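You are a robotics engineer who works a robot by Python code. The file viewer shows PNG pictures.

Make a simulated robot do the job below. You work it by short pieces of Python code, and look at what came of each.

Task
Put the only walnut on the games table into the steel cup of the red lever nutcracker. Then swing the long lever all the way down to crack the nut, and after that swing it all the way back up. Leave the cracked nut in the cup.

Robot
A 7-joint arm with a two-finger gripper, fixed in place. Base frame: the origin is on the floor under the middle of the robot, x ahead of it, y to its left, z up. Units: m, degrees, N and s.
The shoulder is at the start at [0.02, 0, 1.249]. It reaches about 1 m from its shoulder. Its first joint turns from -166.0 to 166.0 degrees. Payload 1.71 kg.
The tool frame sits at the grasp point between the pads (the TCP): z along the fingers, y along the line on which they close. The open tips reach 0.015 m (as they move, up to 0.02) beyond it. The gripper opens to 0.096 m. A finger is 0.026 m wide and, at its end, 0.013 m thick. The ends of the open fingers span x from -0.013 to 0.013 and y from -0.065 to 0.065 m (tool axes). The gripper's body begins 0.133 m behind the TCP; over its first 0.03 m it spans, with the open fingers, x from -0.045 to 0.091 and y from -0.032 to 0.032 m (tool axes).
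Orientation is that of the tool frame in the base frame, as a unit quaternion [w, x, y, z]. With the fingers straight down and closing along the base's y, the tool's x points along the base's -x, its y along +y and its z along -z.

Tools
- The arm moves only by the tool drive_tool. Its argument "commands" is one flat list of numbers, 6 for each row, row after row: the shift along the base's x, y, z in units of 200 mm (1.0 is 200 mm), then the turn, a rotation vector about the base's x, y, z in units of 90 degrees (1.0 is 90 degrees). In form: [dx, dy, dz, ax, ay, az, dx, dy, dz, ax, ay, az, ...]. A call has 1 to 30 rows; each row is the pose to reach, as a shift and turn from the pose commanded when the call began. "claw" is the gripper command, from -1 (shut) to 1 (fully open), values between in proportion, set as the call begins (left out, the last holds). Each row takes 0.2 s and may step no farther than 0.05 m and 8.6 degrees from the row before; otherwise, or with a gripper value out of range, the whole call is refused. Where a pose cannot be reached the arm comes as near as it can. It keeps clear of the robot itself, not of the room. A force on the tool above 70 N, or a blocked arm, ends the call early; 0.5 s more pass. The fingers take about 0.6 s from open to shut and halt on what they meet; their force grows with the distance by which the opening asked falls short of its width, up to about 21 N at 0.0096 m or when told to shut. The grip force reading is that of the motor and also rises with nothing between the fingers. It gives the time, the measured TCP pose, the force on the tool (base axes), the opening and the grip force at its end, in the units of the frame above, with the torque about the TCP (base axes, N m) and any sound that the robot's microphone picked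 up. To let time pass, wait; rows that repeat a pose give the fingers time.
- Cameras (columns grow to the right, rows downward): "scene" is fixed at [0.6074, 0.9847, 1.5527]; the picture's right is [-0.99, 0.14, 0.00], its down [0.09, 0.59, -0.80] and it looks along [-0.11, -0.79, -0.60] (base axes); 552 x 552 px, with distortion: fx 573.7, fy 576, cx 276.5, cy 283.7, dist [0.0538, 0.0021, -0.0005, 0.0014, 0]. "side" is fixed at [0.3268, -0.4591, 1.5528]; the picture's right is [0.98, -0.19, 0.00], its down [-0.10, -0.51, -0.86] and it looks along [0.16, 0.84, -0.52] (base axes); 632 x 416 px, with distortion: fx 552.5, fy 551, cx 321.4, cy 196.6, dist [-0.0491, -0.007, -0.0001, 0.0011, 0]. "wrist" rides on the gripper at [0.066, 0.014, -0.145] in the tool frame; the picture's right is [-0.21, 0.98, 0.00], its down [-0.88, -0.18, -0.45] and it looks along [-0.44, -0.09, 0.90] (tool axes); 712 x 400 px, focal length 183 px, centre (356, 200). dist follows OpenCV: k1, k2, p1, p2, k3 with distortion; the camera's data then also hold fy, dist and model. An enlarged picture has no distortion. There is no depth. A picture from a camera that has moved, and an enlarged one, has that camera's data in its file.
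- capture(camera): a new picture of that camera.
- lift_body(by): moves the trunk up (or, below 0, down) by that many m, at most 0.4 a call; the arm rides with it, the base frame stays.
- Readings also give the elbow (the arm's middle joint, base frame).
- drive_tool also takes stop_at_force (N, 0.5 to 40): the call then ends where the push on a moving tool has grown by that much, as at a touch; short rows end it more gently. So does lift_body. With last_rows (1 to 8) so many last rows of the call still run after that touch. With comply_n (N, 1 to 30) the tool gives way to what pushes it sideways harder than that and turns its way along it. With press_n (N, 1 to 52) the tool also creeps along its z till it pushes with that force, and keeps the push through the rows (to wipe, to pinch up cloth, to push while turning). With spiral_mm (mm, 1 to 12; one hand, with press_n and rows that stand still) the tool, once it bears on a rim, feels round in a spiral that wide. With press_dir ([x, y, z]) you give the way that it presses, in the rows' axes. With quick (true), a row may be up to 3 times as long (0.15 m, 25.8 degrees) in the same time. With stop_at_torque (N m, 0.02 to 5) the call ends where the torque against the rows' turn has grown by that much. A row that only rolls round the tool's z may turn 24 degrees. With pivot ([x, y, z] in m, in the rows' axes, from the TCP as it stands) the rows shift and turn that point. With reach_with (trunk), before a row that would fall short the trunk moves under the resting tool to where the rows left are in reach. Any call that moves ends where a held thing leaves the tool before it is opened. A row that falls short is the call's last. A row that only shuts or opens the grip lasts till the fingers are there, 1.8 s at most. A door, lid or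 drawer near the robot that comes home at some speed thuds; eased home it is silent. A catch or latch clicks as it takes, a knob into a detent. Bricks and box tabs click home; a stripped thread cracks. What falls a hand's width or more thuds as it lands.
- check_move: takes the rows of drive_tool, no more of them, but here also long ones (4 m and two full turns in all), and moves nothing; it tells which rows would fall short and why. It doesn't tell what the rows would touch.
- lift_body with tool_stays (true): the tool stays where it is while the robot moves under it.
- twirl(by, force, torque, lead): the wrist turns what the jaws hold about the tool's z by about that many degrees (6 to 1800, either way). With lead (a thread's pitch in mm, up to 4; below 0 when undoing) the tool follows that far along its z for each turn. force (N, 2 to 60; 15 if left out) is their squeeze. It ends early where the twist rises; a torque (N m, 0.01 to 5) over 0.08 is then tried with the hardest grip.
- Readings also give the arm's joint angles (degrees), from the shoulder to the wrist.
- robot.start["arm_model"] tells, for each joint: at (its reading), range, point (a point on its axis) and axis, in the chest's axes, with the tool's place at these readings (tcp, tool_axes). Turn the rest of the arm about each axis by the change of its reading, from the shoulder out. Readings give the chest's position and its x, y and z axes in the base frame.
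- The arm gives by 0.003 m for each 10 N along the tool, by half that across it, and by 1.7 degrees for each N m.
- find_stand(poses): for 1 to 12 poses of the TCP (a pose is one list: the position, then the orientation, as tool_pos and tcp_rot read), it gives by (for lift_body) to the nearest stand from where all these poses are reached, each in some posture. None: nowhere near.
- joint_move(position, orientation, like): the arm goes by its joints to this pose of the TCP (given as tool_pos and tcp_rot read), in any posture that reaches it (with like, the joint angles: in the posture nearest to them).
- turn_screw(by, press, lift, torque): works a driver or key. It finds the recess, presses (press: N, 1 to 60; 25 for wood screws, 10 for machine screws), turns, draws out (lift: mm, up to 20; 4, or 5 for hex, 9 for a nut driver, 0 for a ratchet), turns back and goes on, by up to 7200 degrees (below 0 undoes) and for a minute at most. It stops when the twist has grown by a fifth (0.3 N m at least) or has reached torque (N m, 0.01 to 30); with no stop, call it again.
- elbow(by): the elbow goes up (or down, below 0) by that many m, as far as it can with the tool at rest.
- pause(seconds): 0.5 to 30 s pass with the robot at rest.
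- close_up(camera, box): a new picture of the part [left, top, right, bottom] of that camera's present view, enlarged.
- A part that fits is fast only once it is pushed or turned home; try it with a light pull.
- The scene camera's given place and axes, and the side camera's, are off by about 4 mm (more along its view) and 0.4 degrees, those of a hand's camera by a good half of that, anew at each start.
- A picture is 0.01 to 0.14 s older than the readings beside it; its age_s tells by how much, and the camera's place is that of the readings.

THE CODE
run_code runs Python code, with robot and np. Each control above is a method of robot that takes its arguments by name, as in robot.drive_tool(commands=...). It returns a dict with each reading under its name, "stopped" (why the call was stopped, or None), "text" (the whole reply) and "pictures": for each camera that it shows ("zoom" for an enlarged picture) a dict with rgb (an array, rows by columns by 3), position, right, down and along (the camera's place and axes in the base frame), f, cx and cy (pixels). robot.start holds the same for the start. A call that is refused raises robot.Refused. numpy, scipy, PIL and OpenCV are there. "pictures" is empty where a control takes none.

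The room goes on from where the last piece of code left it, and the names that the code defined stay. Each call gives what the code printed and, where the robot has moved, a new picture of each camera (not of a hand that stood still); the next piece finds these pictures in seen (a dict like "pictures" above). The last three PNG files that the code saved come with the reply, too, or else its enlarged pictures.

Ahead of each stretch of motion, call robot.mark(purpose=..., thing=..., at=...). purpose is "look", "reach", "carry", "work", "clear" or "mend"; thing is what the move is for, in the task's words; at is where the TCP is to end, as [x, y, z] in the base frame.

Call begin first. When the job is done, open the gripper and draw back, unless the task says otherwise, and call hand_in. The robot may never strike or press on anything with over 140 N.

Request:
begin()

```text
The code runs in /workdir/runs/start0.
clock: 0.0
tool_pos: [0.244, 0.3362, 1.285]
tcp_rot: [0.0, 0.0, 1.0, 0.001]
wrist_force: [1.1, 0.7, 0.0]
moment: [-0.03, 0.0, -0.03]
grip_width: 0.0959
finger_force: 0.1
joint angles: [-60.5, 3.9, -1.3, 110.0, -0.8, 65.5, 59.5]
elbow: [0.0518, 0.0562, 1.6462]
trunk travel left (down, up): [-0.328, 0.058]
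chest position: [0.0209, 0.0006, 1.2489]
chest axes: [[0.9999, 0.0002, -0.0165], [-0.0002, 1.0, -0.0001], [0.0165, 0.0001, 0.9999]]
at 0 s; pictures: scene, wrist, side
```

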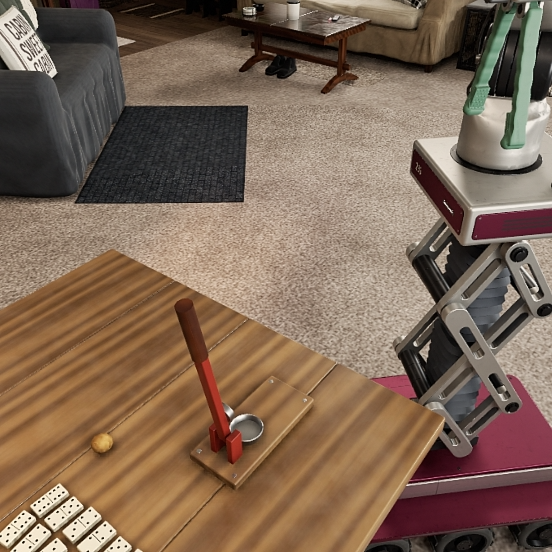

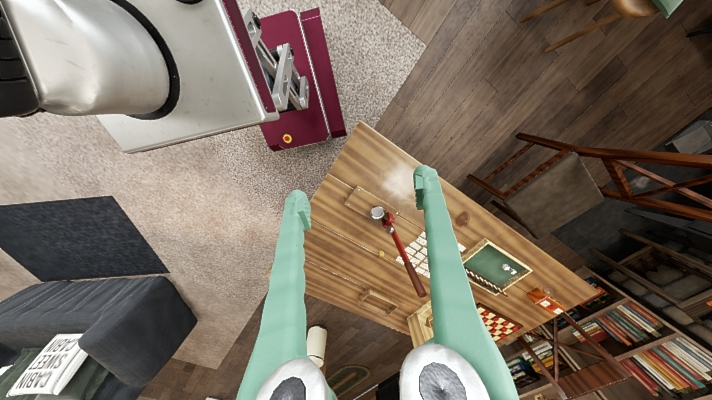

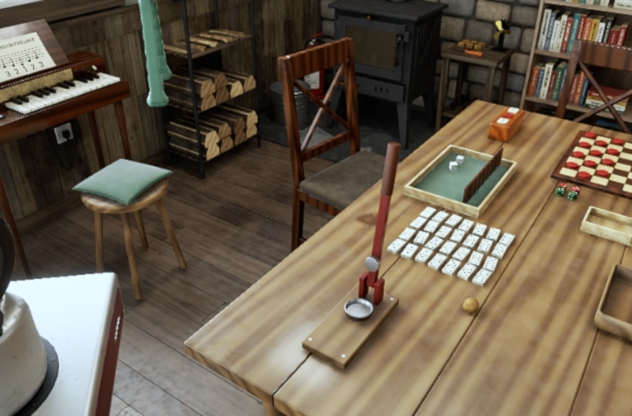

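```python
print(robot.start.keys())
print(robot.start['arm_model'])
for k,v in robot.start['pictures'].items():
    print(k,{a:b for a,b in v.items() if a!='rgb'})
from PIL import Image
Z={}
def cu(name,cam,box):
    r=robot.close_up(camera=cam,box=box)
    p=r['pictures']['zoom']; Z[name]=p
    Image.fromarray(p['rgb']).save(name+'.png')
    print(name,p['rgb'].shape,{a:b for a,b in p.items() if a!='rgb'})
    return p
cu('a1','scene',[140,285,350,495])
cu('b1','side',[280,220,440,380])
cu('b2','side',[310,130,490,320])
```

```text
dict_keys(['stopped', 'text', 'clock', 'tool_pos', 'tcp_rot', 'wrist_force', 'moment', 'grip_width', 'finger_force', 'joint angles', 'elbow', 'trunk travel left (down, up)', 'chest position', 'chest axes', 'pictures', 'arm_model'])
{'at': [-60.47, 3.93, -1.25, 109.96, -0.77, 65.53, 59.52], 'range': [[-164.0, 164.0], [-84.0, 118.0], [-147.0, 147.0], [2.0, 147.0], [-164.0, 164.0], [-115.0, 115.0], [-172.0, 172.0]], 'point': [[0.0022, -0.0001, -0.1689], [-0.0006, -0.0001, 0.0005], [0.0014, 0.0071, 0.121], [0.026, 0.0569, 0.3999], [0.0847, 0.1551, 0.3924], [0.1937, 0.3353, 0.3013], [0.196, 0.3354, 0.2313]], 'axis': [[0.0165, 0.0001, -0.9999], [-0.87, 0.4928, -0.0143], [0.0173, 0.0595, 0.9981], [-0.859, 0.5117, -0.0156], [0.475, 0.7853, -0.3971], [-0.8615, 0.5069, -0.028], [0.0335, 0.0018, -0.9994]], 'slides': [False, False, False, False, False, False, False], 'tcp': [0.2023, 0.3357, 0.0444], 'tool_axes': [[-0.9994, -0.0003, -0.0335], [-0.0004, 1.0, 0.0017], [0.0335, 0.0018, -0.9994]]}
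scene {'position': array([0.6074, 0.9847, 1.5527]), 'right': array([-0.9899,  0.1415,  0.    ]), 'down': array([ 0.085 ,  0.5949, -0.7993]), 'along': array([-0.1131, -0.7912, -0.601 ]), 'f': 573.7, 'cx': 276.5, 'cy': 283.7, 'fy': 576.0, 'dist': array([ 0.0538,  0.0021, -0.0005,  0.0014,  0.    ]), 'model': 'radial', 'age_s': 0.079}
wrist {'position': array([0.1791, 0.3508, 1.429 ]), 'right': array([0.2056, 0.9787, 0.0012]), 'down': array([ 0.8762, -0.1845,  0.445 ]), 'along': array([ 0.4357, -0.0905, -0.8955]), 'f': 182.9, 'cx': 356.0, 'cy': 200.0, 'age_s': 0.031}
side {'position': array([ 0.3268, -0.4591,  1.5528]), 'right': array([ 0.9814, -0.1919,  0.    ]), 'down': array([-0.0988, -0.5055, -0.8571]), 'along': array([ 0.1645,  0.8412, -0.5151]), 'f': 552.5, 'cx': 321.4, 'cy': 196.6, 'fy': 551.0, 'dist': array([-0.0491, -0.007 , -0.0001,  0.0011,  0.    ]), 'model': 'radial', 'age_s': 0.093}
a1 (552, 552, 3) {'position': array([0.6074, 0.9847, 1.5527]), 'right': array([-0.9899,  0.1415,  0.    ]), 'down': array([ 0.085 ,  0.5949, -0.7993]), 'along': array([-0.1131, -0.7912, -0.601 ]), 'f': 1511.3, 'cx': 358.6, 'cy': -1.1, 'age_s': 0.079}
b1 (415, 632, 3) {'position': array([ 0.3268, -0.4591,  1.5528]), 'right': array([ 0.9814, -0.1919,  0.    ]), 'down': array([-0.0988, -0.5055, -0.8571]), 'along': array([ 0.1645,  0.8412, -0.5151]), 'f': 1416.6, 'cx': 216.3, 'cy': -60.3, 'age_s': 0.093}
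b2 (415, 632, 3) {'position': array([ 0.3268, -0.4591,  1.5528]), 'right': array([ 0.9814, -0.1919,  0.    ]), 'down': array([-0.0988, -0.5055, -0.8571]), 'along': array([ 0.1645,  0.8412, -0.5151]), 'f': 1196.0, 'cx': 144.7, 'cy': 145.1, 'age_s': 0.093}
at 0 s; pictures: a1.png, b1.png, b2.png
```

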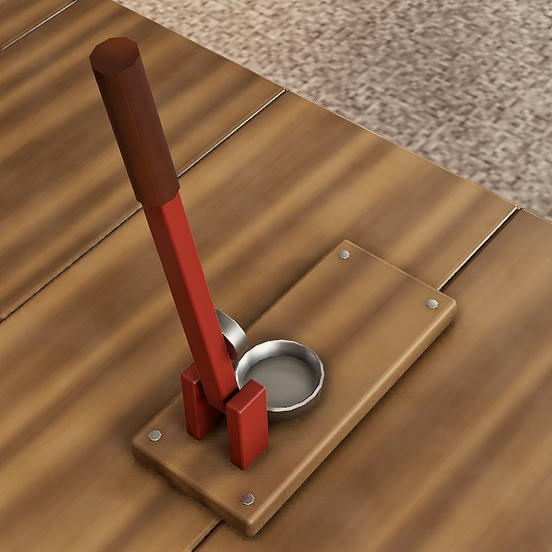

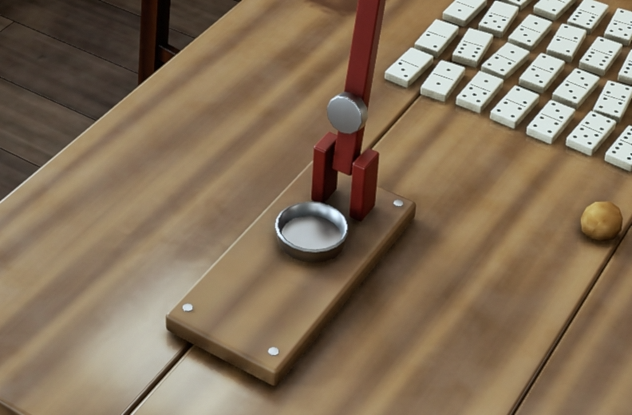

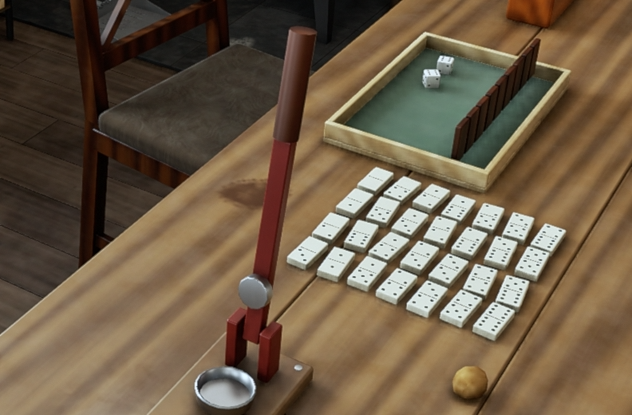

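```python
cu('a2','scene',[185,385,277,477])
cu('a3','scene',[56,396,148,488])
cu('b3','side',[318,255,424,325])
```

```text
a2 (552, 552, 3) {'position': array([0.6074, 0.9847, 1.5527]), 'right': array([-0.9899,  0.1415,  0.    ]), 'down': array([ 0.085 ,  0.5949, -0.7993]), 'along': array([-0.1131, -0.7912, -0.601 ]), 'f': 3450.0, 'cx': 549.0, 'cy': -602.4, 'age_s': 0.079}
a3 (552, 552, 3) {'position': array([0.6074, 0.9847, 1.5527]), 'right': array([-0.9899,  0.1415,  0.    ]), 'down': array([ 0.085 ,  0.5949, -0.7993]), 'along': array([-0.1131, -0.7912, -0.601 ]), 'f': 3474.6, 'cx': 1324.6, 'cy': -671.3, 'age_s': 0.079}
b3 (415, 632, 3) {'position': array([ 0.3268, -0.4591,  1.5528]), 'right': array([ 0.9814, -0.1919,  0.    ]), 'down': array([-0.0988, -0.5055, -0.8571]), 'along': array([ 0.1645,  0.8412, -0.5151]), 'f': 3245.8, 'cx': 23.6, 'cy': -344.5, 'age_s': 0.093}
at 0 s; pictures: a2.png, a3.png, b3.png
```

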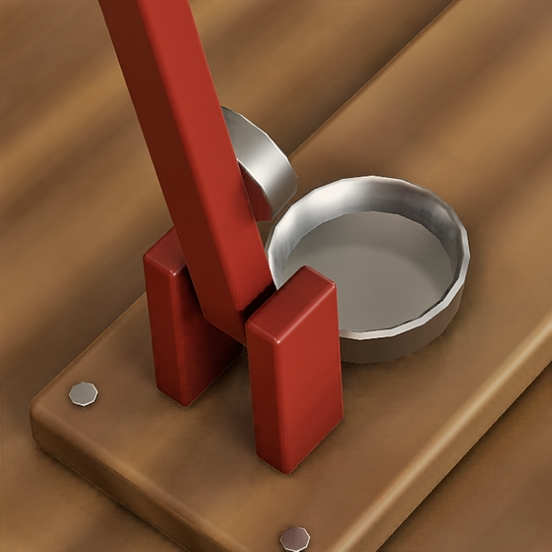

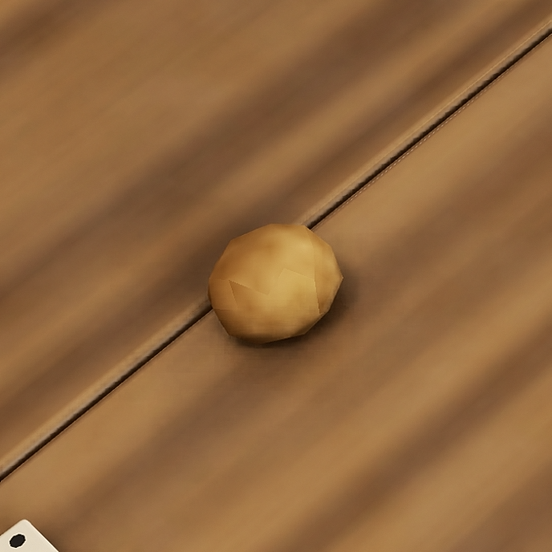

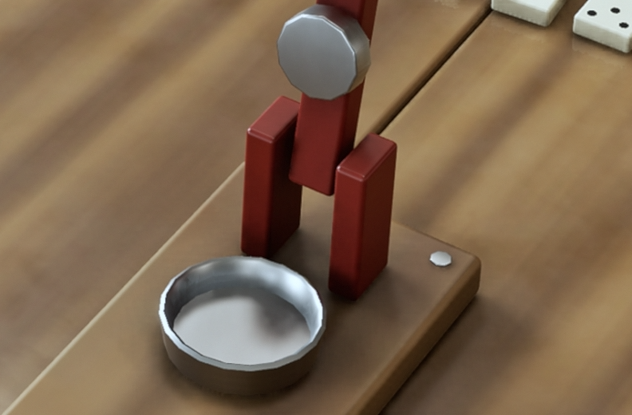

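```python
cu('b4','side',[418,271,524,341])
cu('b5','side',[338,135,444,205])
cu('a4','scene',[146,285,238,377])
```

```text
b4 (415, 632, 3) {'position': array([ 0.3268, -0.4591,  1.5528]), 'right': array([ 0.9814, -0.1919,  0.    ]), 'down': array([-0.0988, -0.5055, -0.8571]), 'along': array([ 0.1645,  0.8412, -0.5151]), 'f': 3209.6, 'cx': -559.2, 'cy': -434.5, 'age_s': 0.093}
b5 (415, 632, 3) {'position': array([ 0.3268, -0.4591,  1.5528]), 'right': array([ 0.9814, -0.1919,  0.    ]), 'down': array([-0.0988, -0.5055, -0.8571]), 'along': array([ 0.1645,  0.8412, -0.5151]), 'f': 3258.0, 'cx': -95.4, 'cy': 364.9, 'age_s': 0.093}
a4 (552, 552, 3) {'position': array([0.6074, 0.9847, 1.5527]), 'right': array([-0.9899,  0.1415,  0.    ]), 'down': array([ 0.085 ,  0.5949, -0.7993]), 'along': array([-0.1131, -0.7912, -0.601 ]), 'f': 3450.0, 'cx': 783.2, 'cy': -7.2, 'age_s': 0.079}
at 0 s; pictures: b4.png, b5.png, a4.png
```

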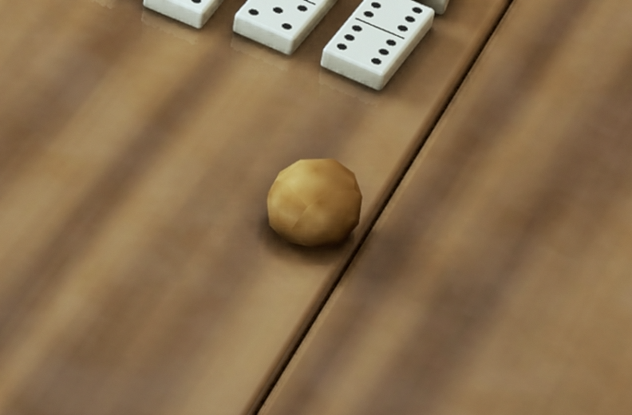

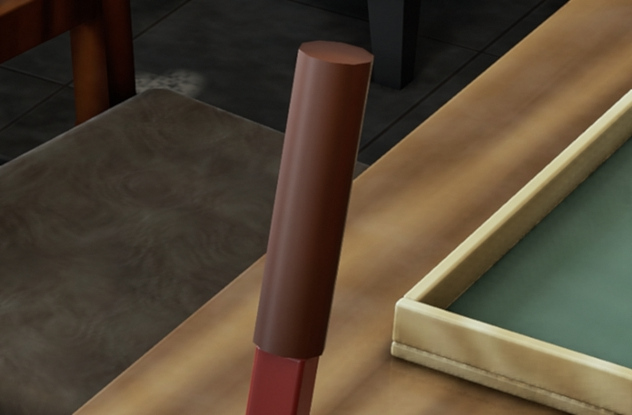

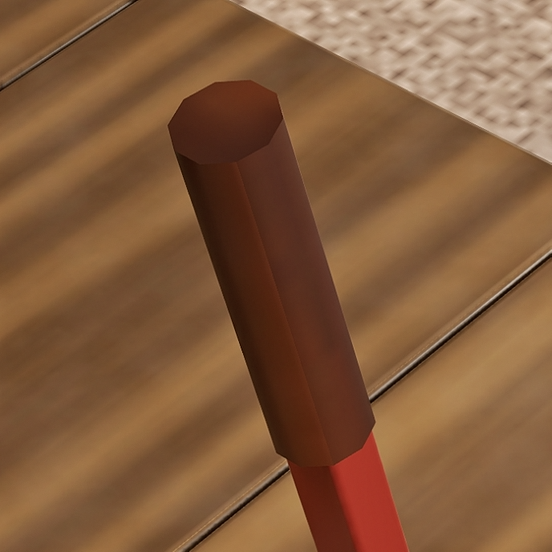

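```python
cu('w1','wrist',[290,180,510,304])
```

```text
w1 (400, 712, 3) {'position': array([0.1791, 0.3508, 1.429 ]), 'right': array([0.2056, 0.9787, 0.0012]), 'down': array([ 0.8762, -0.1845,  0.445 ]), 'along': array([ 0.4357, -0.0905, -0.8955]), 'f': 590.0, 'cx': 214.1, 'cy': 64.5, 'age_s': 0.031}
at 0 s; pictures: w1.png
```

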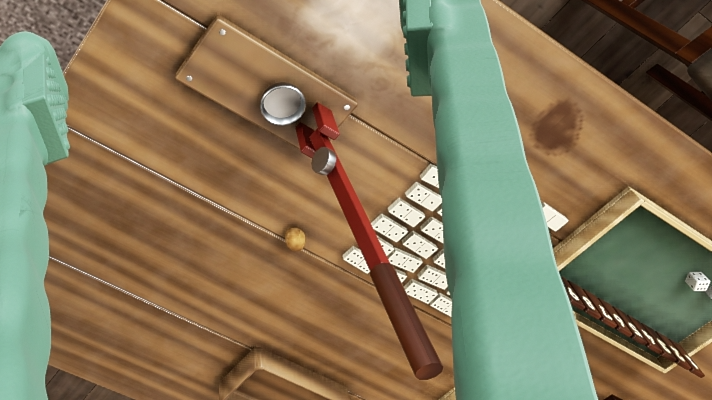

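```python
np.set_printoptions(precision=4,suppress=True)
def ray(p,u,v):
    if isinstance(p,str): p=Z[p]
    d=p['along']+p['right']*(u-p['cx'])/p['f']+p['down']*(v-p['cy'])/p['f']
    return np.array(p['position']),d/np.linalg.norm(d)
def proj(p,X):
    if isinstance(p,str): p=Z[p]
    d=np.array(X)-p['position']; z=d@p['along']
    return np.stack([p['cx']+p['f']*(d@p['right'])/z,p['cy']+p['f']*(d@p['down'])/z],-1)
def tri(obs):
    A=np.zeros((3,3));b=np.zeros(3);R=[ray(*o) for o in obs]
    for o,d in R:
        M=np.eye(3)-np.outer(d,d);A+=M;b+=M@o
    X=np.linalg.solve(A,b)
    return X,np.array([np.linalg.norm(np.cross(X-o,d)) for o,d in R])*1000
def onz(p,u,v,z):
    o,d=ray(p,u,v);return o+d*(z-o[2])/d[2]
OBS={
's_-y':[('a1',345,254),('b1',273.5,351),('w1',190,77.5)],
's_-x':[('a1',432.5,303),('b1',187,307),('w1',222.5,31.5)],
's_+x':[('a2',83,393),('b3',440.5,258.5)],
's_+y':[('a2',295,538),('w1',347,106.5)],
'cup':[('a2',368,257),('b3',243,313),('w1',283,105)],
'nut':[('a3',275,283),('b4',314,202),('w1',295,238.5)],
'top':[('a4',225.5,121.5),('b5',336,52),('w1',429,370.5)],
'postR':[('a2',172,250),('b3',367,154)],
'postL':[('a2',291,304),('b3',276,116),('w1',327,122)],
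'pad':[('b3',317,55),('w1',320,161)],
}
P={}
for k,o in OBS.items():
    P[k],e=tri(o);print(k,P[k],e, tri(o[:2])[0])
```

```text
s_-y [0.5104 0.2486 0.7679] [1.8842 3.4526 2.6524] [0.5094 0.2466 0.7673]
s_-x [0.4568 0.3019 0.7685] [2.2866 3.8619 2.2344] [0.4558 0.3005 0.7679]
s_+x [0.647  0.3826 0.7674] [3.0703 3.0703] [0.647  0.3826 0.7674]
s_+y [0.5954 0.4391 0.7708] [1.4071 1.4071] [0.5954 0.4391 0.7708]
cup [0.5671 0.3577 0.7798] [1.9511 3.6555 2.3371] [0.5663 0.3563 0.7789]
nut [0.8073 0.3399 0.7614] [2.1714 4.1113 2.633 ] [0.8066 0.3384 0.7601]
top [0.6413 0.431  1.1096] [1.98   2.8197 1.7964] [0.6408 0.4285 1.1088]
postR [0.6178 0.3818 0.8212] [4.4547 4.4547] [0.6178 0.3818 0.8212]
postL [0.5871 0.406  0.8204] [6.1764 1.8635 6.4984] [0.5895 0.4051 0.8235]
pad [0.597  0.3876 0.8655] [3.2971 3.2971] [0.597  0.3876 0.8655]
at 0 s; pictures: none, as the robot has not moved
```

```python
cu('f1','scene',[450,70,542,162])
cu('f2','side',[105,50,211,120])
cu('f3','wrist',[270,140,460,247])
```

```text
f1 (552, 552, 3) {'position': array([0.6074, 0.9847, 1.5527]), 'right': array([-0.9899,  0.1415,  0.    ]), 'down': array([ 0.085 ,  0.5949, -0.7993]), 'along': array([-0.1131, -0.7912, -0.601 ]), 'f': 3493.2, 'cx': -1040.6, 'cy': 1278.3, 'age_s': 0.079}
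f2 (415, 632, 3) {'position': array([ 0.3268, -0.4591,  1.5528]), 'right': array([ 0.9814, -0.1919,  0.    ]), 'down': array([-0.0988, -0.5055, -0.8571]), 'along': array([ 0.1645,  0.8412, -0.5151]), 'f': 3193.8, 'cx': 1270.0, 'cy': 860.4, 'age_s': 0.093}
f3 (400, 712, 3) {'position': array([0.1791, 0.3508, 1.429 ]), 'right': array([0.2056, 0.9787, 0.0012]), 'down': array([ 0.8762, -0.1845,  0.445 ]), 'along': array([ 0.4357, -0.0905, -0.8955]), 'f': 683.8, 'cx': 322.4, 'cy': 224.3, 'age_s': 0.031}
at 0 s; pictures: f1.png, f2.png, f3.png
```

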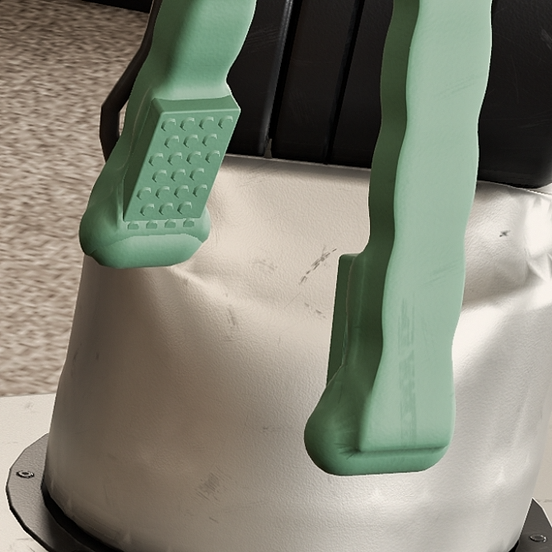

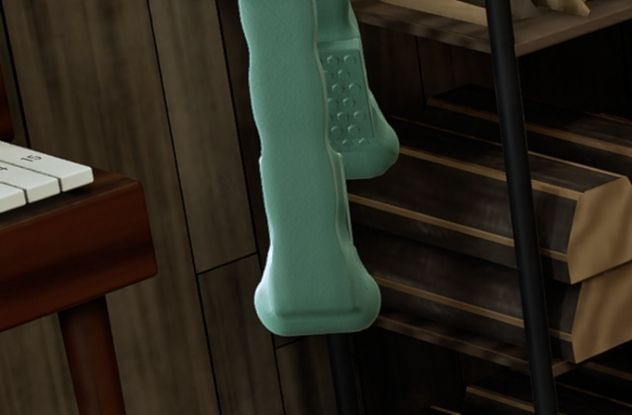

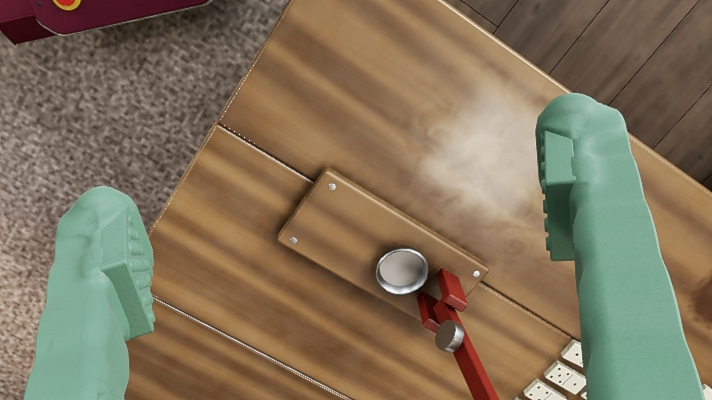

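```python
from scipy.spatial.transform import Rotation as Rot
from scipy.optimize import least_squares
def q2R(q): return Rot.from_quat([q[1],q[2],q[3],q[0]]).as_matrix()
def R2q(R):
    q=Rot.from_matrix(R).as_quat(); return [q[3],q[0],q[1],q[2]]
T0=np.array(robot.start['tool_pos']);R0=q2R(robot.start['tcp_rot'])
def onplane(p,u,v,p0,n):
    o,d=ray(p,u,v);return o+d*((np.array(p0)-o)@n)/(d@n)
# pad of -y finger in f1 and f3
for nm,o in {'pad_rear_+xbase':[('f1',161,112),('f3',143,336)],'pad_rear_-xbase':[('f1',240,109),('f3',138,208)]}.items():
    X,e=tri(o);print(nm,R0.T@(X-T0),e)
for uv in [(161,112),(240,109),(125,220),(203,218),(130,265),(80,235),(208,232)]:
    print(uv,R0.T@(onplane('f1',*uv,T0+[0,-0.048,0],np.array([0,1.,0]))-T0))
for uv in [(360,50),(373,140),(398,150),(365,178)]:
    print(uv,R0.T@(onplane('f2',*uv,T0+[0,0.048,0],np.array([0,1.,0]))-T0))
for uv in [(255,300),(381,300),(318,335)]:
    print(uv,R0.T@(onplane('f2',*uv,T0+[0,-0.057,0],np.array([0,1.,0]))-T0))
cu('w2','wrist',[325,178,443,244])
cu('w3','wrist',[345,238,463,304])
cu('a5','scene',[235,355,327,447])
```

```text
pad_rear_+xbase [-0.0112 -0.04   -0.0238] [0.5783 0.5783]
pad_rear_-xbase [ 0.0108 -0.0373 -0.0203] [5.6748 5.6748]
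(161, 112) [-0.0067 -0.048  -0.0205]
(240, 109) [ 0.011  -0.048  -0.0203]
(125, 220) [-0.0098 -0.048   0.0026]
(203, 218) [ 0.008  -0.048   0.0031]
(130, 265) [-0.0066 -0.048   0.0128]
(80, 235) [-0.0194 -0.048   0.0054]
(208, 232) [ 0.0099 -0.048   0.0063]
(360, 50) [-0.0086  0.048  -0.0226]
(373, 140) [-0.0086  0.048   0.0012]
(398, 150) [-0.0145  0.048   0.0043]
(365, 178) [-0.0051  0.048   0.0112]
(255, 300) [ 0.0141 -0.057   0.0038]
(381, 300) [-0.0142 -0.057   0.0059]
(318, 335) [ 0.0013 -0.057   0.0135]
w2 (400, 712, 3) {'position': array([0.1791, 0.3508, 1.429 ]), 'right': array([0.2056, 0.9787, 0.0012]), 'down': array([ 0.8762, -0.1845,  0.445 ]), 'along': array([ 0.4357, -0.0905, -0.8955]), 'f': 1103.6, 'cx': 187.1, 'cy': 133.6, 'age_s': 0.031}
w3 (400, 712, 3) {'position': array([0.1791, 0.3508, 1.429 ]), 'right': array([0.2056, 0.9787, 0.0012]), 'down': array([ 0.8762, -0.1845,  0.445 ]), 'along': array([ 0.4357, -0.0905, -0.8955]), 'f': 1103.6, 'cx': 66.4, 'cy': -228.4, 'age_s': 0.031}
a5 (552, 552, 3) {'position': array([0.6074, 0.9847, 1.5527]), 'right': array([-0.9899,  0.1415,  0.    ]), 'down': array([ 0.085 ,  0.5949, -0.7993]), 'along': array([-0.1131, -0.7912, -0.601 ]), 'f': 3447.0, 'cx': 249.1, 'cy': -423.9, 'age_s': 0.079}
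at 0 s; pictures: w2.png, w3.png, a5.png
```

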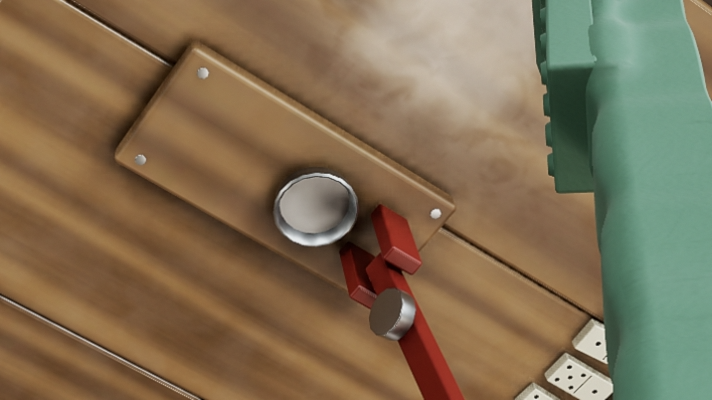

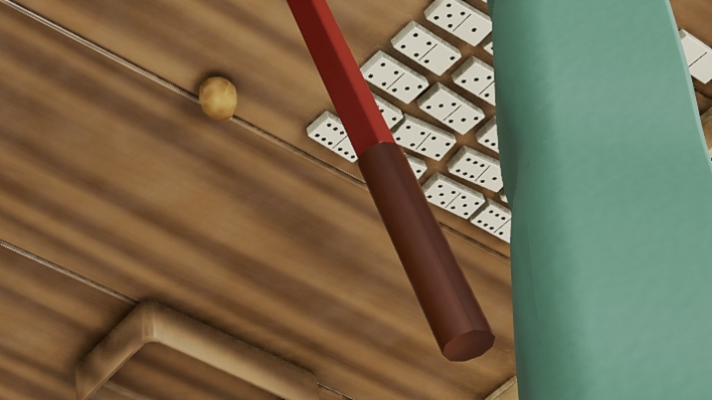

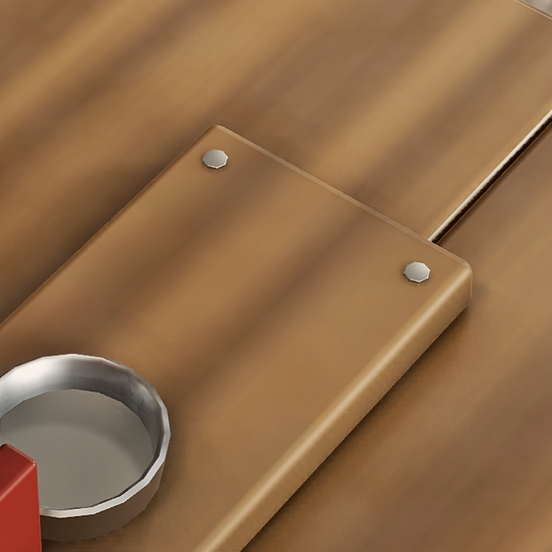

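```python
cu('a6','scene',[320,330,460,470])
cu('b6','side',[170,290,360,415])
cu('w4','wrist',[290,112,450,202])
```

```text
a6 (552, 552, 3) {'position': array([0.6074, 0.9847, 1.5527]), 'right': array([-0.9899,  0.1415,  0.    ]), 'down': array([ 0.085 ,  0.5949, -0.7993]), 'along': array([-0.1131, -0.7912, -0.601 ]), 'f': 2277.9, 'cx': -171.6, 'cy': -181.5, 'age_s': 0.079}
b6 (415, 632, 3) {'position': array([ 0.3268, -0.4591,  1.5528]), 'right': array([ 0.9814, -0.1919,  0.    ]), 'down': array([-0.0988, -0.5055, -0.8571]), 'along': array([ 0.1645,  0.8412, -0.5151]), 'f': 1789.5, 'cx': 501.7, 'cy': -303.8, 'age_s': 0.093}
w4 (400, 712, 3) {'position': array([0.1791, 0.3508, 1.429 ]), 'right': array([0.2056, 0.9787, 0.0012]), 'down': array([ 0.8762, -0.1845,  0.445 ]), 'along': array([ 0.4357, -0.0905, -0.8955]), 'f': 812.9, 'cx': 293.8, 'cy': 391.1, 'age_s': 0.031}
at 0 s; pictures: a6.png, b6.png, w4.png
```

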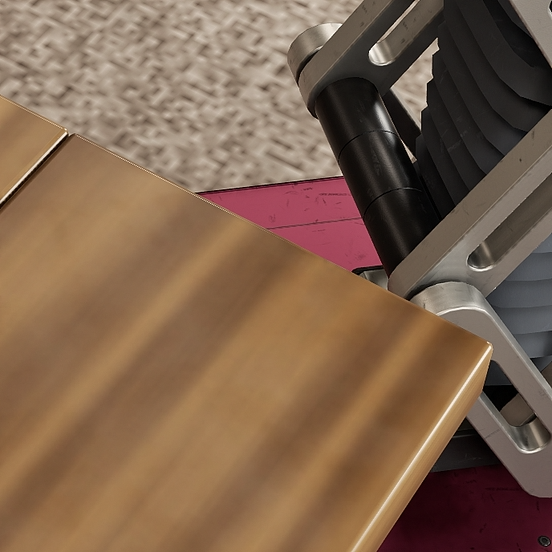

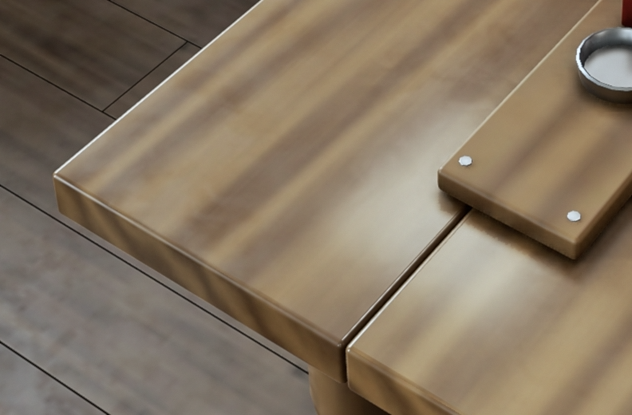

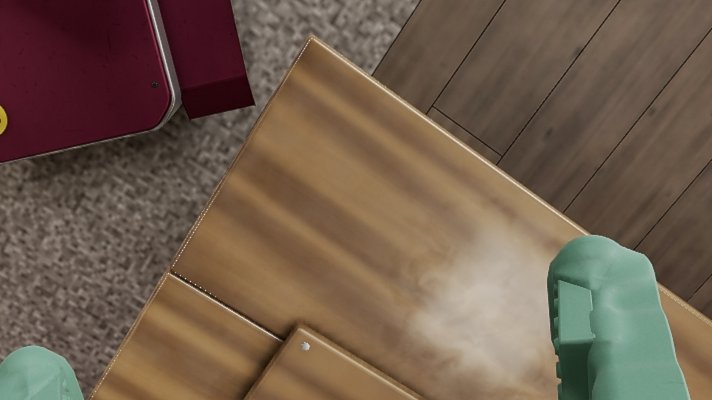

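```python
OBS={
's_-y':[('a5',215,158.5),('b6',573.5,215.5),('w2',140.5,160)],
's_-x':[('a5',417,271),('b6',465,160.3),('w2',203.3,73.5)],
's_+x':[('a2',83,393),('b3',440.5,258.5)],
's_+y':[('a2',295,538.5),('w2',435.5,214)],
'cup':[('a2',368,257),('b3',243,313),('w2',315.5,209.5)],
'nut':[('a3',275,283),('b4',314,202),('w3',218,98)],
'top':[('a4',225.5,121.5),('b5',336,52),('w3',469,345.5)],
'pad':[('b3',317,55),('w2',386,312.5)],
'corner':[('a6',492,344),('b6',53,174),('w4',312,35)],
'seam':[('a6',71,132),('b6',346,346),('w4',169,271)],
}
def camkind(n): return {'a':0,'b':1,'w':2}[n[0]]
def corr(p,c):
    Rc=np.stack([p['right'],p['down'],p['along']],1)
    R2=Rc@Rot.from_rotvec(c[3:]).as_matrix()
    q=dict(p);q['position']=p['position']+Rc@c[:3];q['right'],q['down'],q['along']=R2.T
    return q
def BA(OBS,verbose=True):
    names=list(OBS)
    x0=np.concatenate([np.zeros(18)]+[tri(OBS[k])[0] for k in names])
    sig=np.array([[.003,.003,.005]+[np.radians(.3)]*3]*2+[[.0018,.0018,.003]+[np.radians(.18)]*3]).ravel()
    def res(x):
        C=x[:18].reshape(3,6);X=dict(zip(names,x[18:].reshape(-1,3)))
        r=[x[:18]/sig]
        for k in names:
            for n,u,v in OBS[k]:
                q=corr(Z[n],C[camkind(n)]);dep=(X[k]-q['position'])@q['along']
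                s=0.0004 if k.startswith('s_') or k=='top' else 0.0007
                r.append((proj(q,X[k])-[u,v])/q['f']*dep/s)
        zs=np.array([X[k][2] for k in names if k.startswith('s_')])
        r.append((zs-zs.mean())/0.0002); r.append([(X['corner'][2]-X['seam'][2])/0.0007])
        return np.concatenate(r)
    s=least_squares(res,x0,x_scale=0.001)
    cov=np.linalg.inv(s.jac.T@s.jac);sd=np.sqrt(np.diag(cov))[18:].reshape(-1,3)
    C=s.x[:18].reshape(3,6);X=dict(zip(names,s.x[18:].reshape(-1,3)))
    if verbose:
        print('cost',s.cost,len(s.fun)-len(x0));print(C[:,:3]*1000,np.degrees(C[:,3:]))
        for k,d in zip(names,sd):print(k,X[k],d*1000)
    return C,X
C,P=BA(OBS)
def ZC(n): return corr(Z[n],C[camkind(n)])
U=(P['s_+x']+P['s_+y']-P['s_-x']-P['s_-y'])/2;print(np.linalg.norm(U));U[2]=0;U/=np.linalg.norm(U)
EZ=np.array([0,0,1.]);H=np.cross(EZ,U)
Bc=(P['s_+x']+P['s_+y']+P['s_-x']+P['s_-y'])/4
print(U,np.degrees(np.arctan2(U[1],U[0])),Bc)
for k in P: d=P[k]-Bc;print(k,np.array([d@U,d@H,d[2]]))
def loc(X): d=X-Bc;return np.array([d@U,d@H,d[2]])
# post corners in a2 (near post): base corner on the board
zb=Bc[2]-0.0015
for uv in [(288,476),(256,454),(343,421),(186,407),(157,388)]: print('postbase',loc(onz(ZC('a2'),*uv,zb)))
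pb=onz(ZC('a2'),288,476,zb)
for uv in [(279,342),(337,285)]: print('posttop',loc(onplane(ZC('a2'),*uv,pb,H)))
# lever side face (h=+0.008)
for uv in [(240,312),(274,285),(140,0),(190,0)]: print('lever',loc(onplane(ZC('a2'),*uv,Bc+0.008*H,H)))
for uv in [(289,179),(331,196)]: print('leverend',loc(onplane(ZC('b3'),*uv,Bc+(0.008 if uv[0]<300 else -0.008)*H,H)))
print('handle low',loc(onplane(ZC('a4'),324,431,Bc,H)))
```

```text
cost 5.485513578554836 29
[[ 0.8823  1.4556 -2.0624]
 [ 0.1038 -1.3288  1.3793]
 [-0.907   0.2599  0.5412]] [[ 0.105   0.0069 -0.0938]
 [ 0.0955  0.1563 -0.2188]
 [ 0.0669 -0.0078  0.1142]]
s_-y [0.5115 0.2486 0.7703] [2.4533 2.2301 4.0435]
s_-x [0.458  0.3026 0.7703] [2.3383 2.1823 4.0429]
s_+x [0.6485 0.3845 0.7703] [2.8252 2.2967 4.0516]
s_+y [0.5951 0.4384 0.7703] [2.6413 2.2965 4.034 ]
cup [0.5677 0.358  0.7816] [2.5945 2.2536 4.0438]
nut [0.808  0.3402 0.7633] [3.4487 2.4411 4.2402]
top [0.6418 0.4308 1.1108] [2.3646 2.0125 2.5965]
pad [0.5982 0.3878 0.8669] [2.6506 2.2558 3.7327]
corner [0.2145 0.358  0.7497] [2.3063 2.2239 4.2481]
seam [0.3727 0.1997 0.7497] [2.3076 2.2972 4.228 ]
0.19297886388204655
[0.7104 0.7038 0.    ] 44.72959154472369 [0.5533 0.3435 0.7703]
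s_-y [-0.0965 -0.038  -0.    ]
s_-x [-0.0965  0.038   0.    ]
s_+x [ 0.0965 -0.0379  0.    ]
s_+y [0.0965 0.0379 0.    ]
cup [0.0204 0.0001 0.0113]
nut [ 0.1786 -0.1817 -0.007 ]
top [ 0.1243 -0.0003  0.3405]
pad [ 0.0631 -0.0002  0.0966]
corner [-0.2305  0.2487 -0.0206]
seam [-0.2296  0.0249 -0.0207]
postbase [ 0.0822  0.0232 -0.0015]
postbase [ 0.0821  0.0118 -0.0015]
postbase [ 0.0598  0.0236 -0.0015]
postbase [ 0.0822 -0.0134 -0.0015]
postbase [ 0.0823 -0.0239 -0.0015]
posttop [0.082  0.0232 0.0546]
posttop [0.0588 0.0232 0.0543]
lever [0.08   0.008  0.0531]
lever [0.0667 0.008  0.0507]
lever [0.1043 0.008  0.1904]
lever [0.0882 0.008  0.1768]
leverend [0.0638 0.008  0.0376]
leverend [ 0.0656 -0.008   0.0362]
handle low [0.107  0.     0.2404]
at 0 s; pictures: none, as the robot has not moved
```

```python
SIL={'a3':[(208,290),(213,266),(229,240),(271,223),(301,223),(331,246),(343,277),(330,310),(303,336),(262,344),(229,334)],
'b4':[(266,201),(277,174),(301,158),(333,158),(353,172),(362,196),(359,222),(345,242),(313,247),(291,243),(270,226)],
'w3':[(199,97),(204,82),(216,76),(230,81),(237,97),(233,114),(221,120),(206,114)]}
def fitnut(SIL):
    ks=list(SIL)
    def res(x):
        a,b,c,psi=x[:4];r=[]
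        Rm=Rot.from_euler('z',psi).as_matrix();S=np.diag([1/a,1/b,1/c])@Rm.T
        for i,k in enumerate(ks):
            cen=P['nut']+x[4+3*i:7+3*i]
            for uv in SIL[k]:
                o,d=ray(ZC(k),*uv);o2=S@(o-cen);d2=S@d;d2/=np.linalg.norm(d2)
                r.append((np.linalg.norm(np.cross(o2,d2))-1)*0.015/0.0003)
        return np.concatenate([r,x[4:]/0.001])
    s=min([least_squares(res,[.017,.015,.015,p0]+[0]*3*len(ks),x_scale=[.001]*3+[.1]+[.001]*3*len(ks)) for p0 in (0,1,2)],key=lambda s:s.cost)
    print(s.cost,s.x[:3]*2000,np.degrees(s.x[3]),s.x[4:]*1000)
fitnut(SIL)
# cup floor height from far floor edge
for n,uvs in {'a2':[(372,211),(320,226),(430,231),(455,277)],'b3':[(240,287),(190,301),(290,302),(173,325)]}.items():
    for z in (0.769,0.771,0.773):
        print(n,z,[round(np.linalg.norm((onz(ZC(n),*uv,z)-P['cup'])[:2]),4) for uv in uvs])
print('rim',[round(np.linalg.norm((onz(ZC('a2'),*uv,P['cup'][2])-P['cup'])[:2]),4) for uv in [(470,257),(463,257),(372,176),(372,182),(365,339),(365,332)]])
AM=robot.start['arm_model']
def fk(q,chest,CA):
    R=np.eye(3);t=np.zeros(3);pts=[]
    for i in range(7):
        p=np.array(AM['point'][i]);a=np.array(AM['axis'][i]);a=a/np.linalg.norm(a)
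        pts.append(R@p+t)
        Ri=Rot.from_rotvec(a*np.radians(q[i]-AM['at'][i])).as_matrix()
        t=t+R@(p-Ri@p);R=R@Ri
    M=np.array(CA).T
    return M@(R@np.array(AM['tcp'])+t)+chest, M@R@np.array(AM['tool_axes']).T,[M@p+chest for p in pts]
CH=np.array(robot.start['chest position']);CA=robot.start['chest axes']
print(fk(robot.start['joint angles'],CH,CA)[:2])
def tool(yaw,lean):
    return Rot.from_euler('z',yaw,degrees=True).as_matrix()@Rot.from_euler('y',-lean,degrees=True).as_matrix()@np.diag([-1.,1,-1])
def ik(p,R,q0,dz=0):
    lo,hi=np.array(AM['range']).T
    def res(q):
        a,b,_=fk(q,CH+[0,0,dz],CA)
        return np.concatenate([(a-p)*1000,Rot.from_matrix(b@R.T).as_rotvec()*300,(q-q0)*0.003])
    s=least_squares(res,q0,bounds=(lo,hi));return s.x,np.linalg.norm(s.fun[:6])
HINGE=Bc+0.0705*U+0.0445*EZ
def lev(th,r=0.26): return HINGE+r*(-U*np.cos(np.radians(th))+EZ*np.sin(np.radians(th)))
YAW=np.degrees(np.arctan2(U[1],U[0]))
q0=np.array(robot.start['joint angles'])
for dz in (0,-0.12,-0.2):
    print(dz)
    for nm,p,R in [('nut30',P['nut']+[0,0,.008],tool(23,30)),('nut35',P['nut']+[0,0,.008],tool(23,35)),('nut40',P['nut']+[0,0,.008],tool(23,40)),('cup',P['cup']+[0,0,.015],tool(35,12)),('up20',lev(100),tool(YAW,20)),('up35',lev(100),tool(YAW,35)),('mid',lev(45),tool(YAW,35)),('dn0',lev(-5),tool(YAW,0)),('dn35',lev(-5),tool(YAW,35))]:
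        q,e=ik(p,R,q0,dz);print('  ',nm,q.round(0),round(e,1))
```

```text
29.146248980007478 [35.3223 30.4692 34.4272] 4.995666542015312 [-0.2585  0.3635  0.2252  0.3055 -0.2216  0.0453  0.393   0.0973 -0.4266]
a2 0.769 [np.float64(0.0266), np.float64(0.0258), np.float64(0.0256), np.float64(0.0244)]
a2 0.771 [np.float64(0.0249), np.float64(0.0244), np.float64(0.0244), np.float64(0.0244)]
a2 0.773 [np.float64(0.0233), np.float64(0.023), np.float64(0.0233), np.float64(0.0244)]
b3 0.769 [np.float64(0.0277), np.float64(0.0263), np.float64(0.0272), np.float64(0.0246)]
b3 0.771 [np.float64(0.0254), np.float64(0.0247), np.float64(0.0255), np.float64(0.0241)]
b3 0.773 [np.float64(0.0232), np.float64(0.0233), np.float64(0.0238), np.float64(0.0238)]
rim [np.float64(0.0287), np.float64(0.0268), np.float64(0.0288), np.float64(0.0266), np.float64(0.0283), np.float64(0.026)]
(array([0.224 , 0.3361, 1.2899]), array([[-0.9998, -0.0008,  0.0176],
       [-0.0007,  1.    ,  0.0017],
       [-0.0176,  0.0016, -0.9998]]))
0
   nut30 [-22. 105.  15.  12. -18.  32.   4.] 25.3
   nut35 [-21. 106.  21.  12. -27.  27.   6.] 13.6
   nut40 [-22. 107.  14.  12. -20.  21.   6.] 3.2
   cup [-28.  75.   9.  76. -24.  19.  16.] 0.0
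   up20 [-26.  55.  14.  66. -11.  40.  -5.] 0.0
   up35 [-20.  51.  21.  84. -27.  14.   8.] 0.0
   mid [-32.  40.  -9. 130. -34. -29.  18.] 0.0
   dn0 [-24.  66.   4. 109. -38.   6.  19.] 0.0
   dn35 [-35.  75. -14. 128. -22. -60.   8.] 0.0
-0.12
   nut30 [-23.  91.   4.  21.  -6.  38.   2.] 0.0
   nut35 [-21.  85.   8.  38. -15.  23.   8.] 0.0
   nut40 [-21.  82.   8.  46. -23.  12.  17.] 0.0
   cup [-26.  61.  11.  83. -20.  26.  13.] 0.0
   up20 [-28.  49.  11.  58.  -6.  54.  -8.] 0.0
   up35 [-20.  42.  21.  79. -13.  27.  -3.] 0.0
   mid [-11.  23.  16. 129. -51.  -7.  32.] 0.0
   dn0 [-19.  49.  11. 117. -30.  17.  11.] 0.0
   dn35 [-32.  54. -13. 139. -27. -50.   7.] 0.0
-0.2
   nut30 [-22.  79.   6.  33.  -8.  38.   3.] 0.0
   nut35 [-21.  75.   8.  45. -15.  25.   8.] 0.0
   nut40 [-20.  73.   8.  53. -22.  15.  16.] 0.0
   cup [-26.  52.  11.  85. -15.  32.   9.] 0.0
   up20 [-30.  47.   8.  46.  -3.  67.  -9.] 0.0
   up35 [-23.  37.  17.  72.  -5.  38.  -9.] 0.0
   mid [ 17.  18.  48. 125. -18.  10.  -2.] 0.0
   dn0 [-17.  39.  14. 118. -21.  25.   2.] 0.0
   dn35 [-30.  39. -12. 143. -32. -39.  10.] 0.0
at 0 s; pictures: none, as the robot has not moved
```

```python
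def pose(p,R): return [float(x) for x in list(p)+R2q(R)]
for ln in (22,25,28,32,36):
    ps=[pose(P['nut']+[0,0,.008],tool(20,ln)),pose(P['nut']+[0,0,.06],tool(20,ln)),pose(P['cup']+[0,0,.015],tool(35,12)),pose(lev(100),tool(YAW,25)),pose(lev(45),tool(YAW,25)),pose(lev(-5),tool(YAW,25))]
    print(ln,robot.find_stand(poses=ps)['text'])
cu('a7','scene',[392,0,552,260])
cu('b7','side',[0,200,260,416])
```

```text
22 by: None
25 by: None
28 by: None
32 by: None
36 by: None
a7 (552, 552, 3) {'position': array([0.6074, 0.9847, 1.5527]), 'right': array([-0.9899,  0.1415,  0.    ]), 'down': array([ 0.085 ,  0.5949, -0.7993]), 'along': array([-0.1131, -0.7912, -0.601 ]), 'f': 1242.6, 'cx': -52.8, 'cy': 602.2, 'age_s': 0.079}
b7 (415, 632, 3) {'position': array([ 0.3268, -0.4591,  1.5528]), 'right': array([ 0.9814, -0.1919,  0.    ]), 'down': array([-0.0988, -0.5055, -0.8571]), 'along': array([ 0.1645,  0.8412, -0.5151]), 'f': 1027.2, 'cx': 649.9, 'cy': -6.5, 'age_s': 0.093}
at 0 s; pictures: scene, wrist, side, a7.png, b7.png
```

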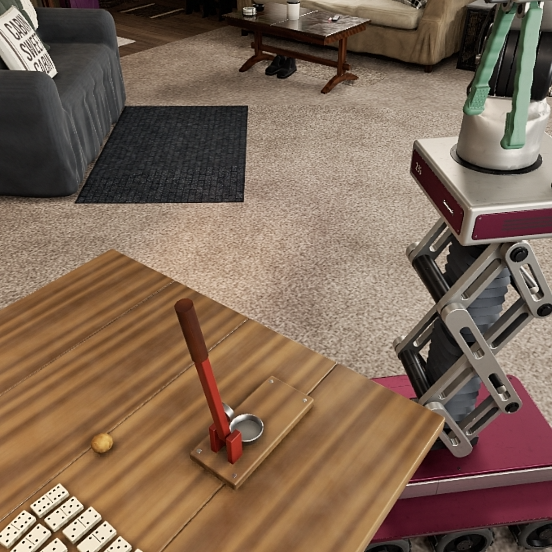

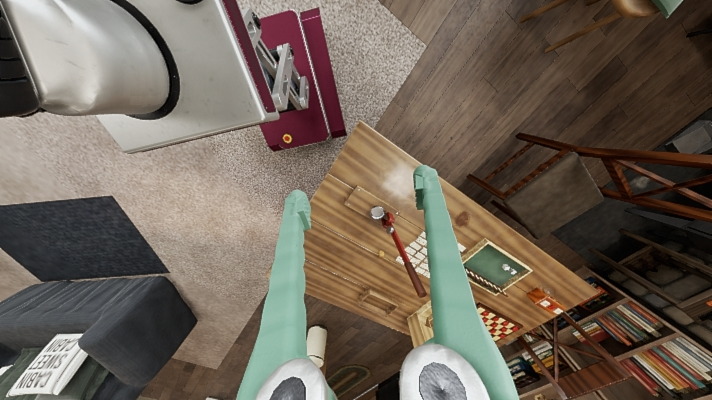

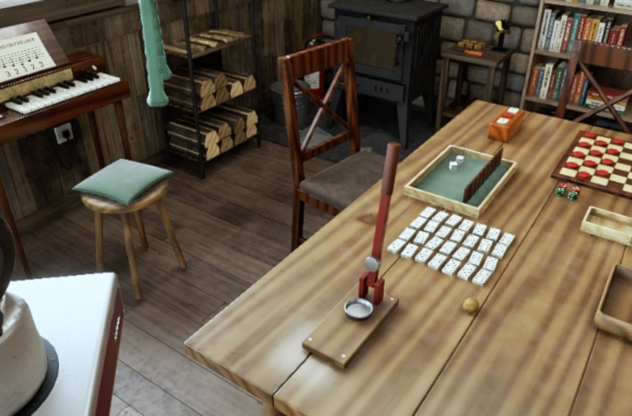

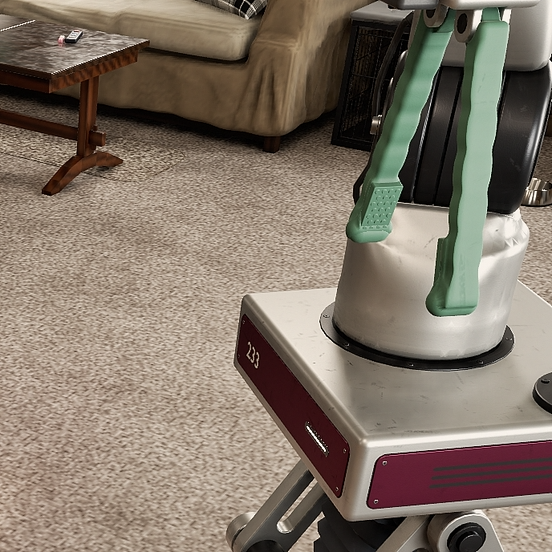

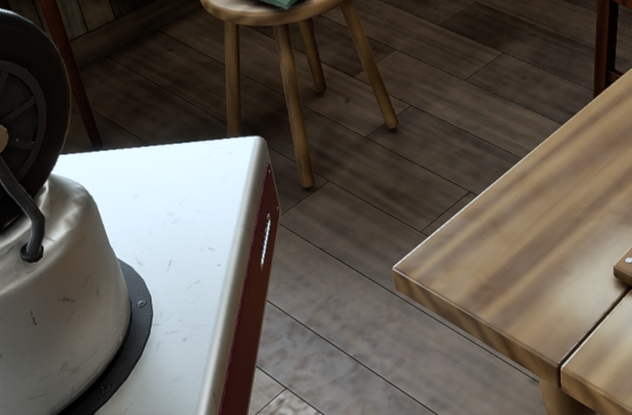

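```python
def fs(*ps): return robot.find_stand(poses=list(ps))['text']
print('start',fs(pose(T0,R0)))
for ln in (25,32,36,40,45,50,60): print('nut',ln,fs(pose(P['nut']+[0,0,.008],tool(22,ln))))
for ln in (0,12,25,40): print('cup',ln,fs(pose(P['cup']+[0,0,.015],tool(35,ln))))
for ln in (15,25,35,50): print('up',ln,fs(pose(lev(100),tool(YAW,ln))))
for ln in (0,25,40): print('mid',ln,fs(pose(lev(45),tool(YAW,ln))))
for ln in (0,15,25,40): print('dn',ln,fs(pose(lev(-5),tool(YAW,ln))))
print(tri([('a7',362,437),('b7',262,138)]))
```

```text
start by: 0.0
nut 25 by: None
nut 32 by: None
nut 36 by: None
nut 40 by: -0.2
nut 45 by: -0.3
nut 50 by: -0.3
nut 60 by: -0.3
cup 0 by: -0.2
cup 12 by: -0.2
cup 25 by: 0.0
cup 40 by: 0.0
up 15 by: 0.0
up 25 by: 0.0
up 35 by: 0.0
up 50 by: 0.0
mid 0 by: 0.0
mid 25 by: 0.0
mid 40 by: 0.0
dn 0 by: 0.0
dn 15 by: 0.0
dn 25 by: 0.0
dn 40 by: 0.0
(array([0.1612, 0.18  , 1.0696]), array([1.5882, 1.5882]))
at 0 s; pictures: scene, wrist, side
```

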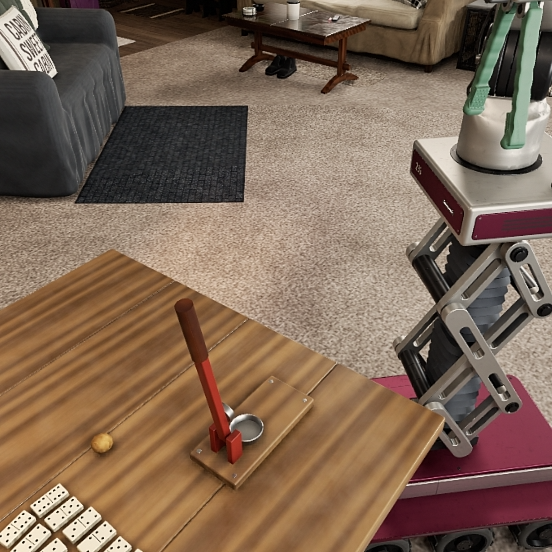

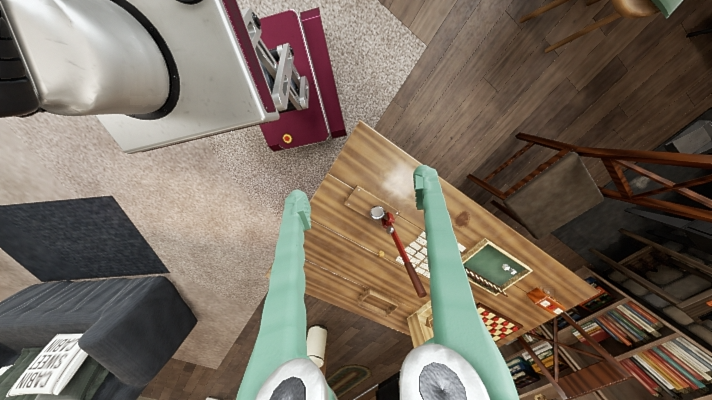

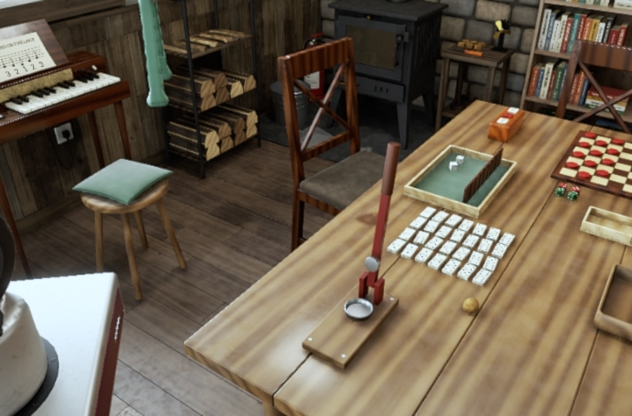

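```python
CUR={'p':T0.copy(),'R':R0.copy()}
def rows(poses):
    out=[]
    for p,R in poses:
        out+=list((np.array(p)-CUR['p'])/0.2)+list(Rot.from_matrix(R@CUR['R'].T).as_rotvec(degrees=True)/90)
    return [float(x) for x in out]
def chk(poses): return robot.check_move(commands=rows(poses))['text']
for ln in (30,35,40,45):
    for dz in (0,0.2,0.28):
        print(ln,dz,chk([(np.array([.55,.24,1.15]),tool(22,25)),(P['nut']+[0,0,.008+dz],tool(22,ln))]))
print(chk([(P['cup']+[0,0,.015],tool(35,12))]))
```

```text
30 0 would fall short: row 2 (row 2: the arm is stretched; short by 0.034 m and 0.0 degrees; the last pose is in reach with the trunk moved by -0.1 m; with reach_with the robot looks for a place from which the rows are in reach)
30 0.2 every row is in reach
30 0.28 every row is in reach
35 0 would fall short: row 2 (row 2: the arm is stretched; short by 0.016 m and 0.0 degrees; the last pose is in reach with the trunk moved by -0.05 m; with reach_with the robot looks for a place from which the rows are in reach)
35 0.2 every row is in reach
35 0.28 every row is in reach
40 0 every row is in reach
40 0.2 every row is in reach
40 0.28 every row is in reach
45 0 every row is in reach
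45 0.2 every row is in reach
45 0.28 every row is in reach
every row is in reach
at 0 s; pictures: scene, wrist, side
```

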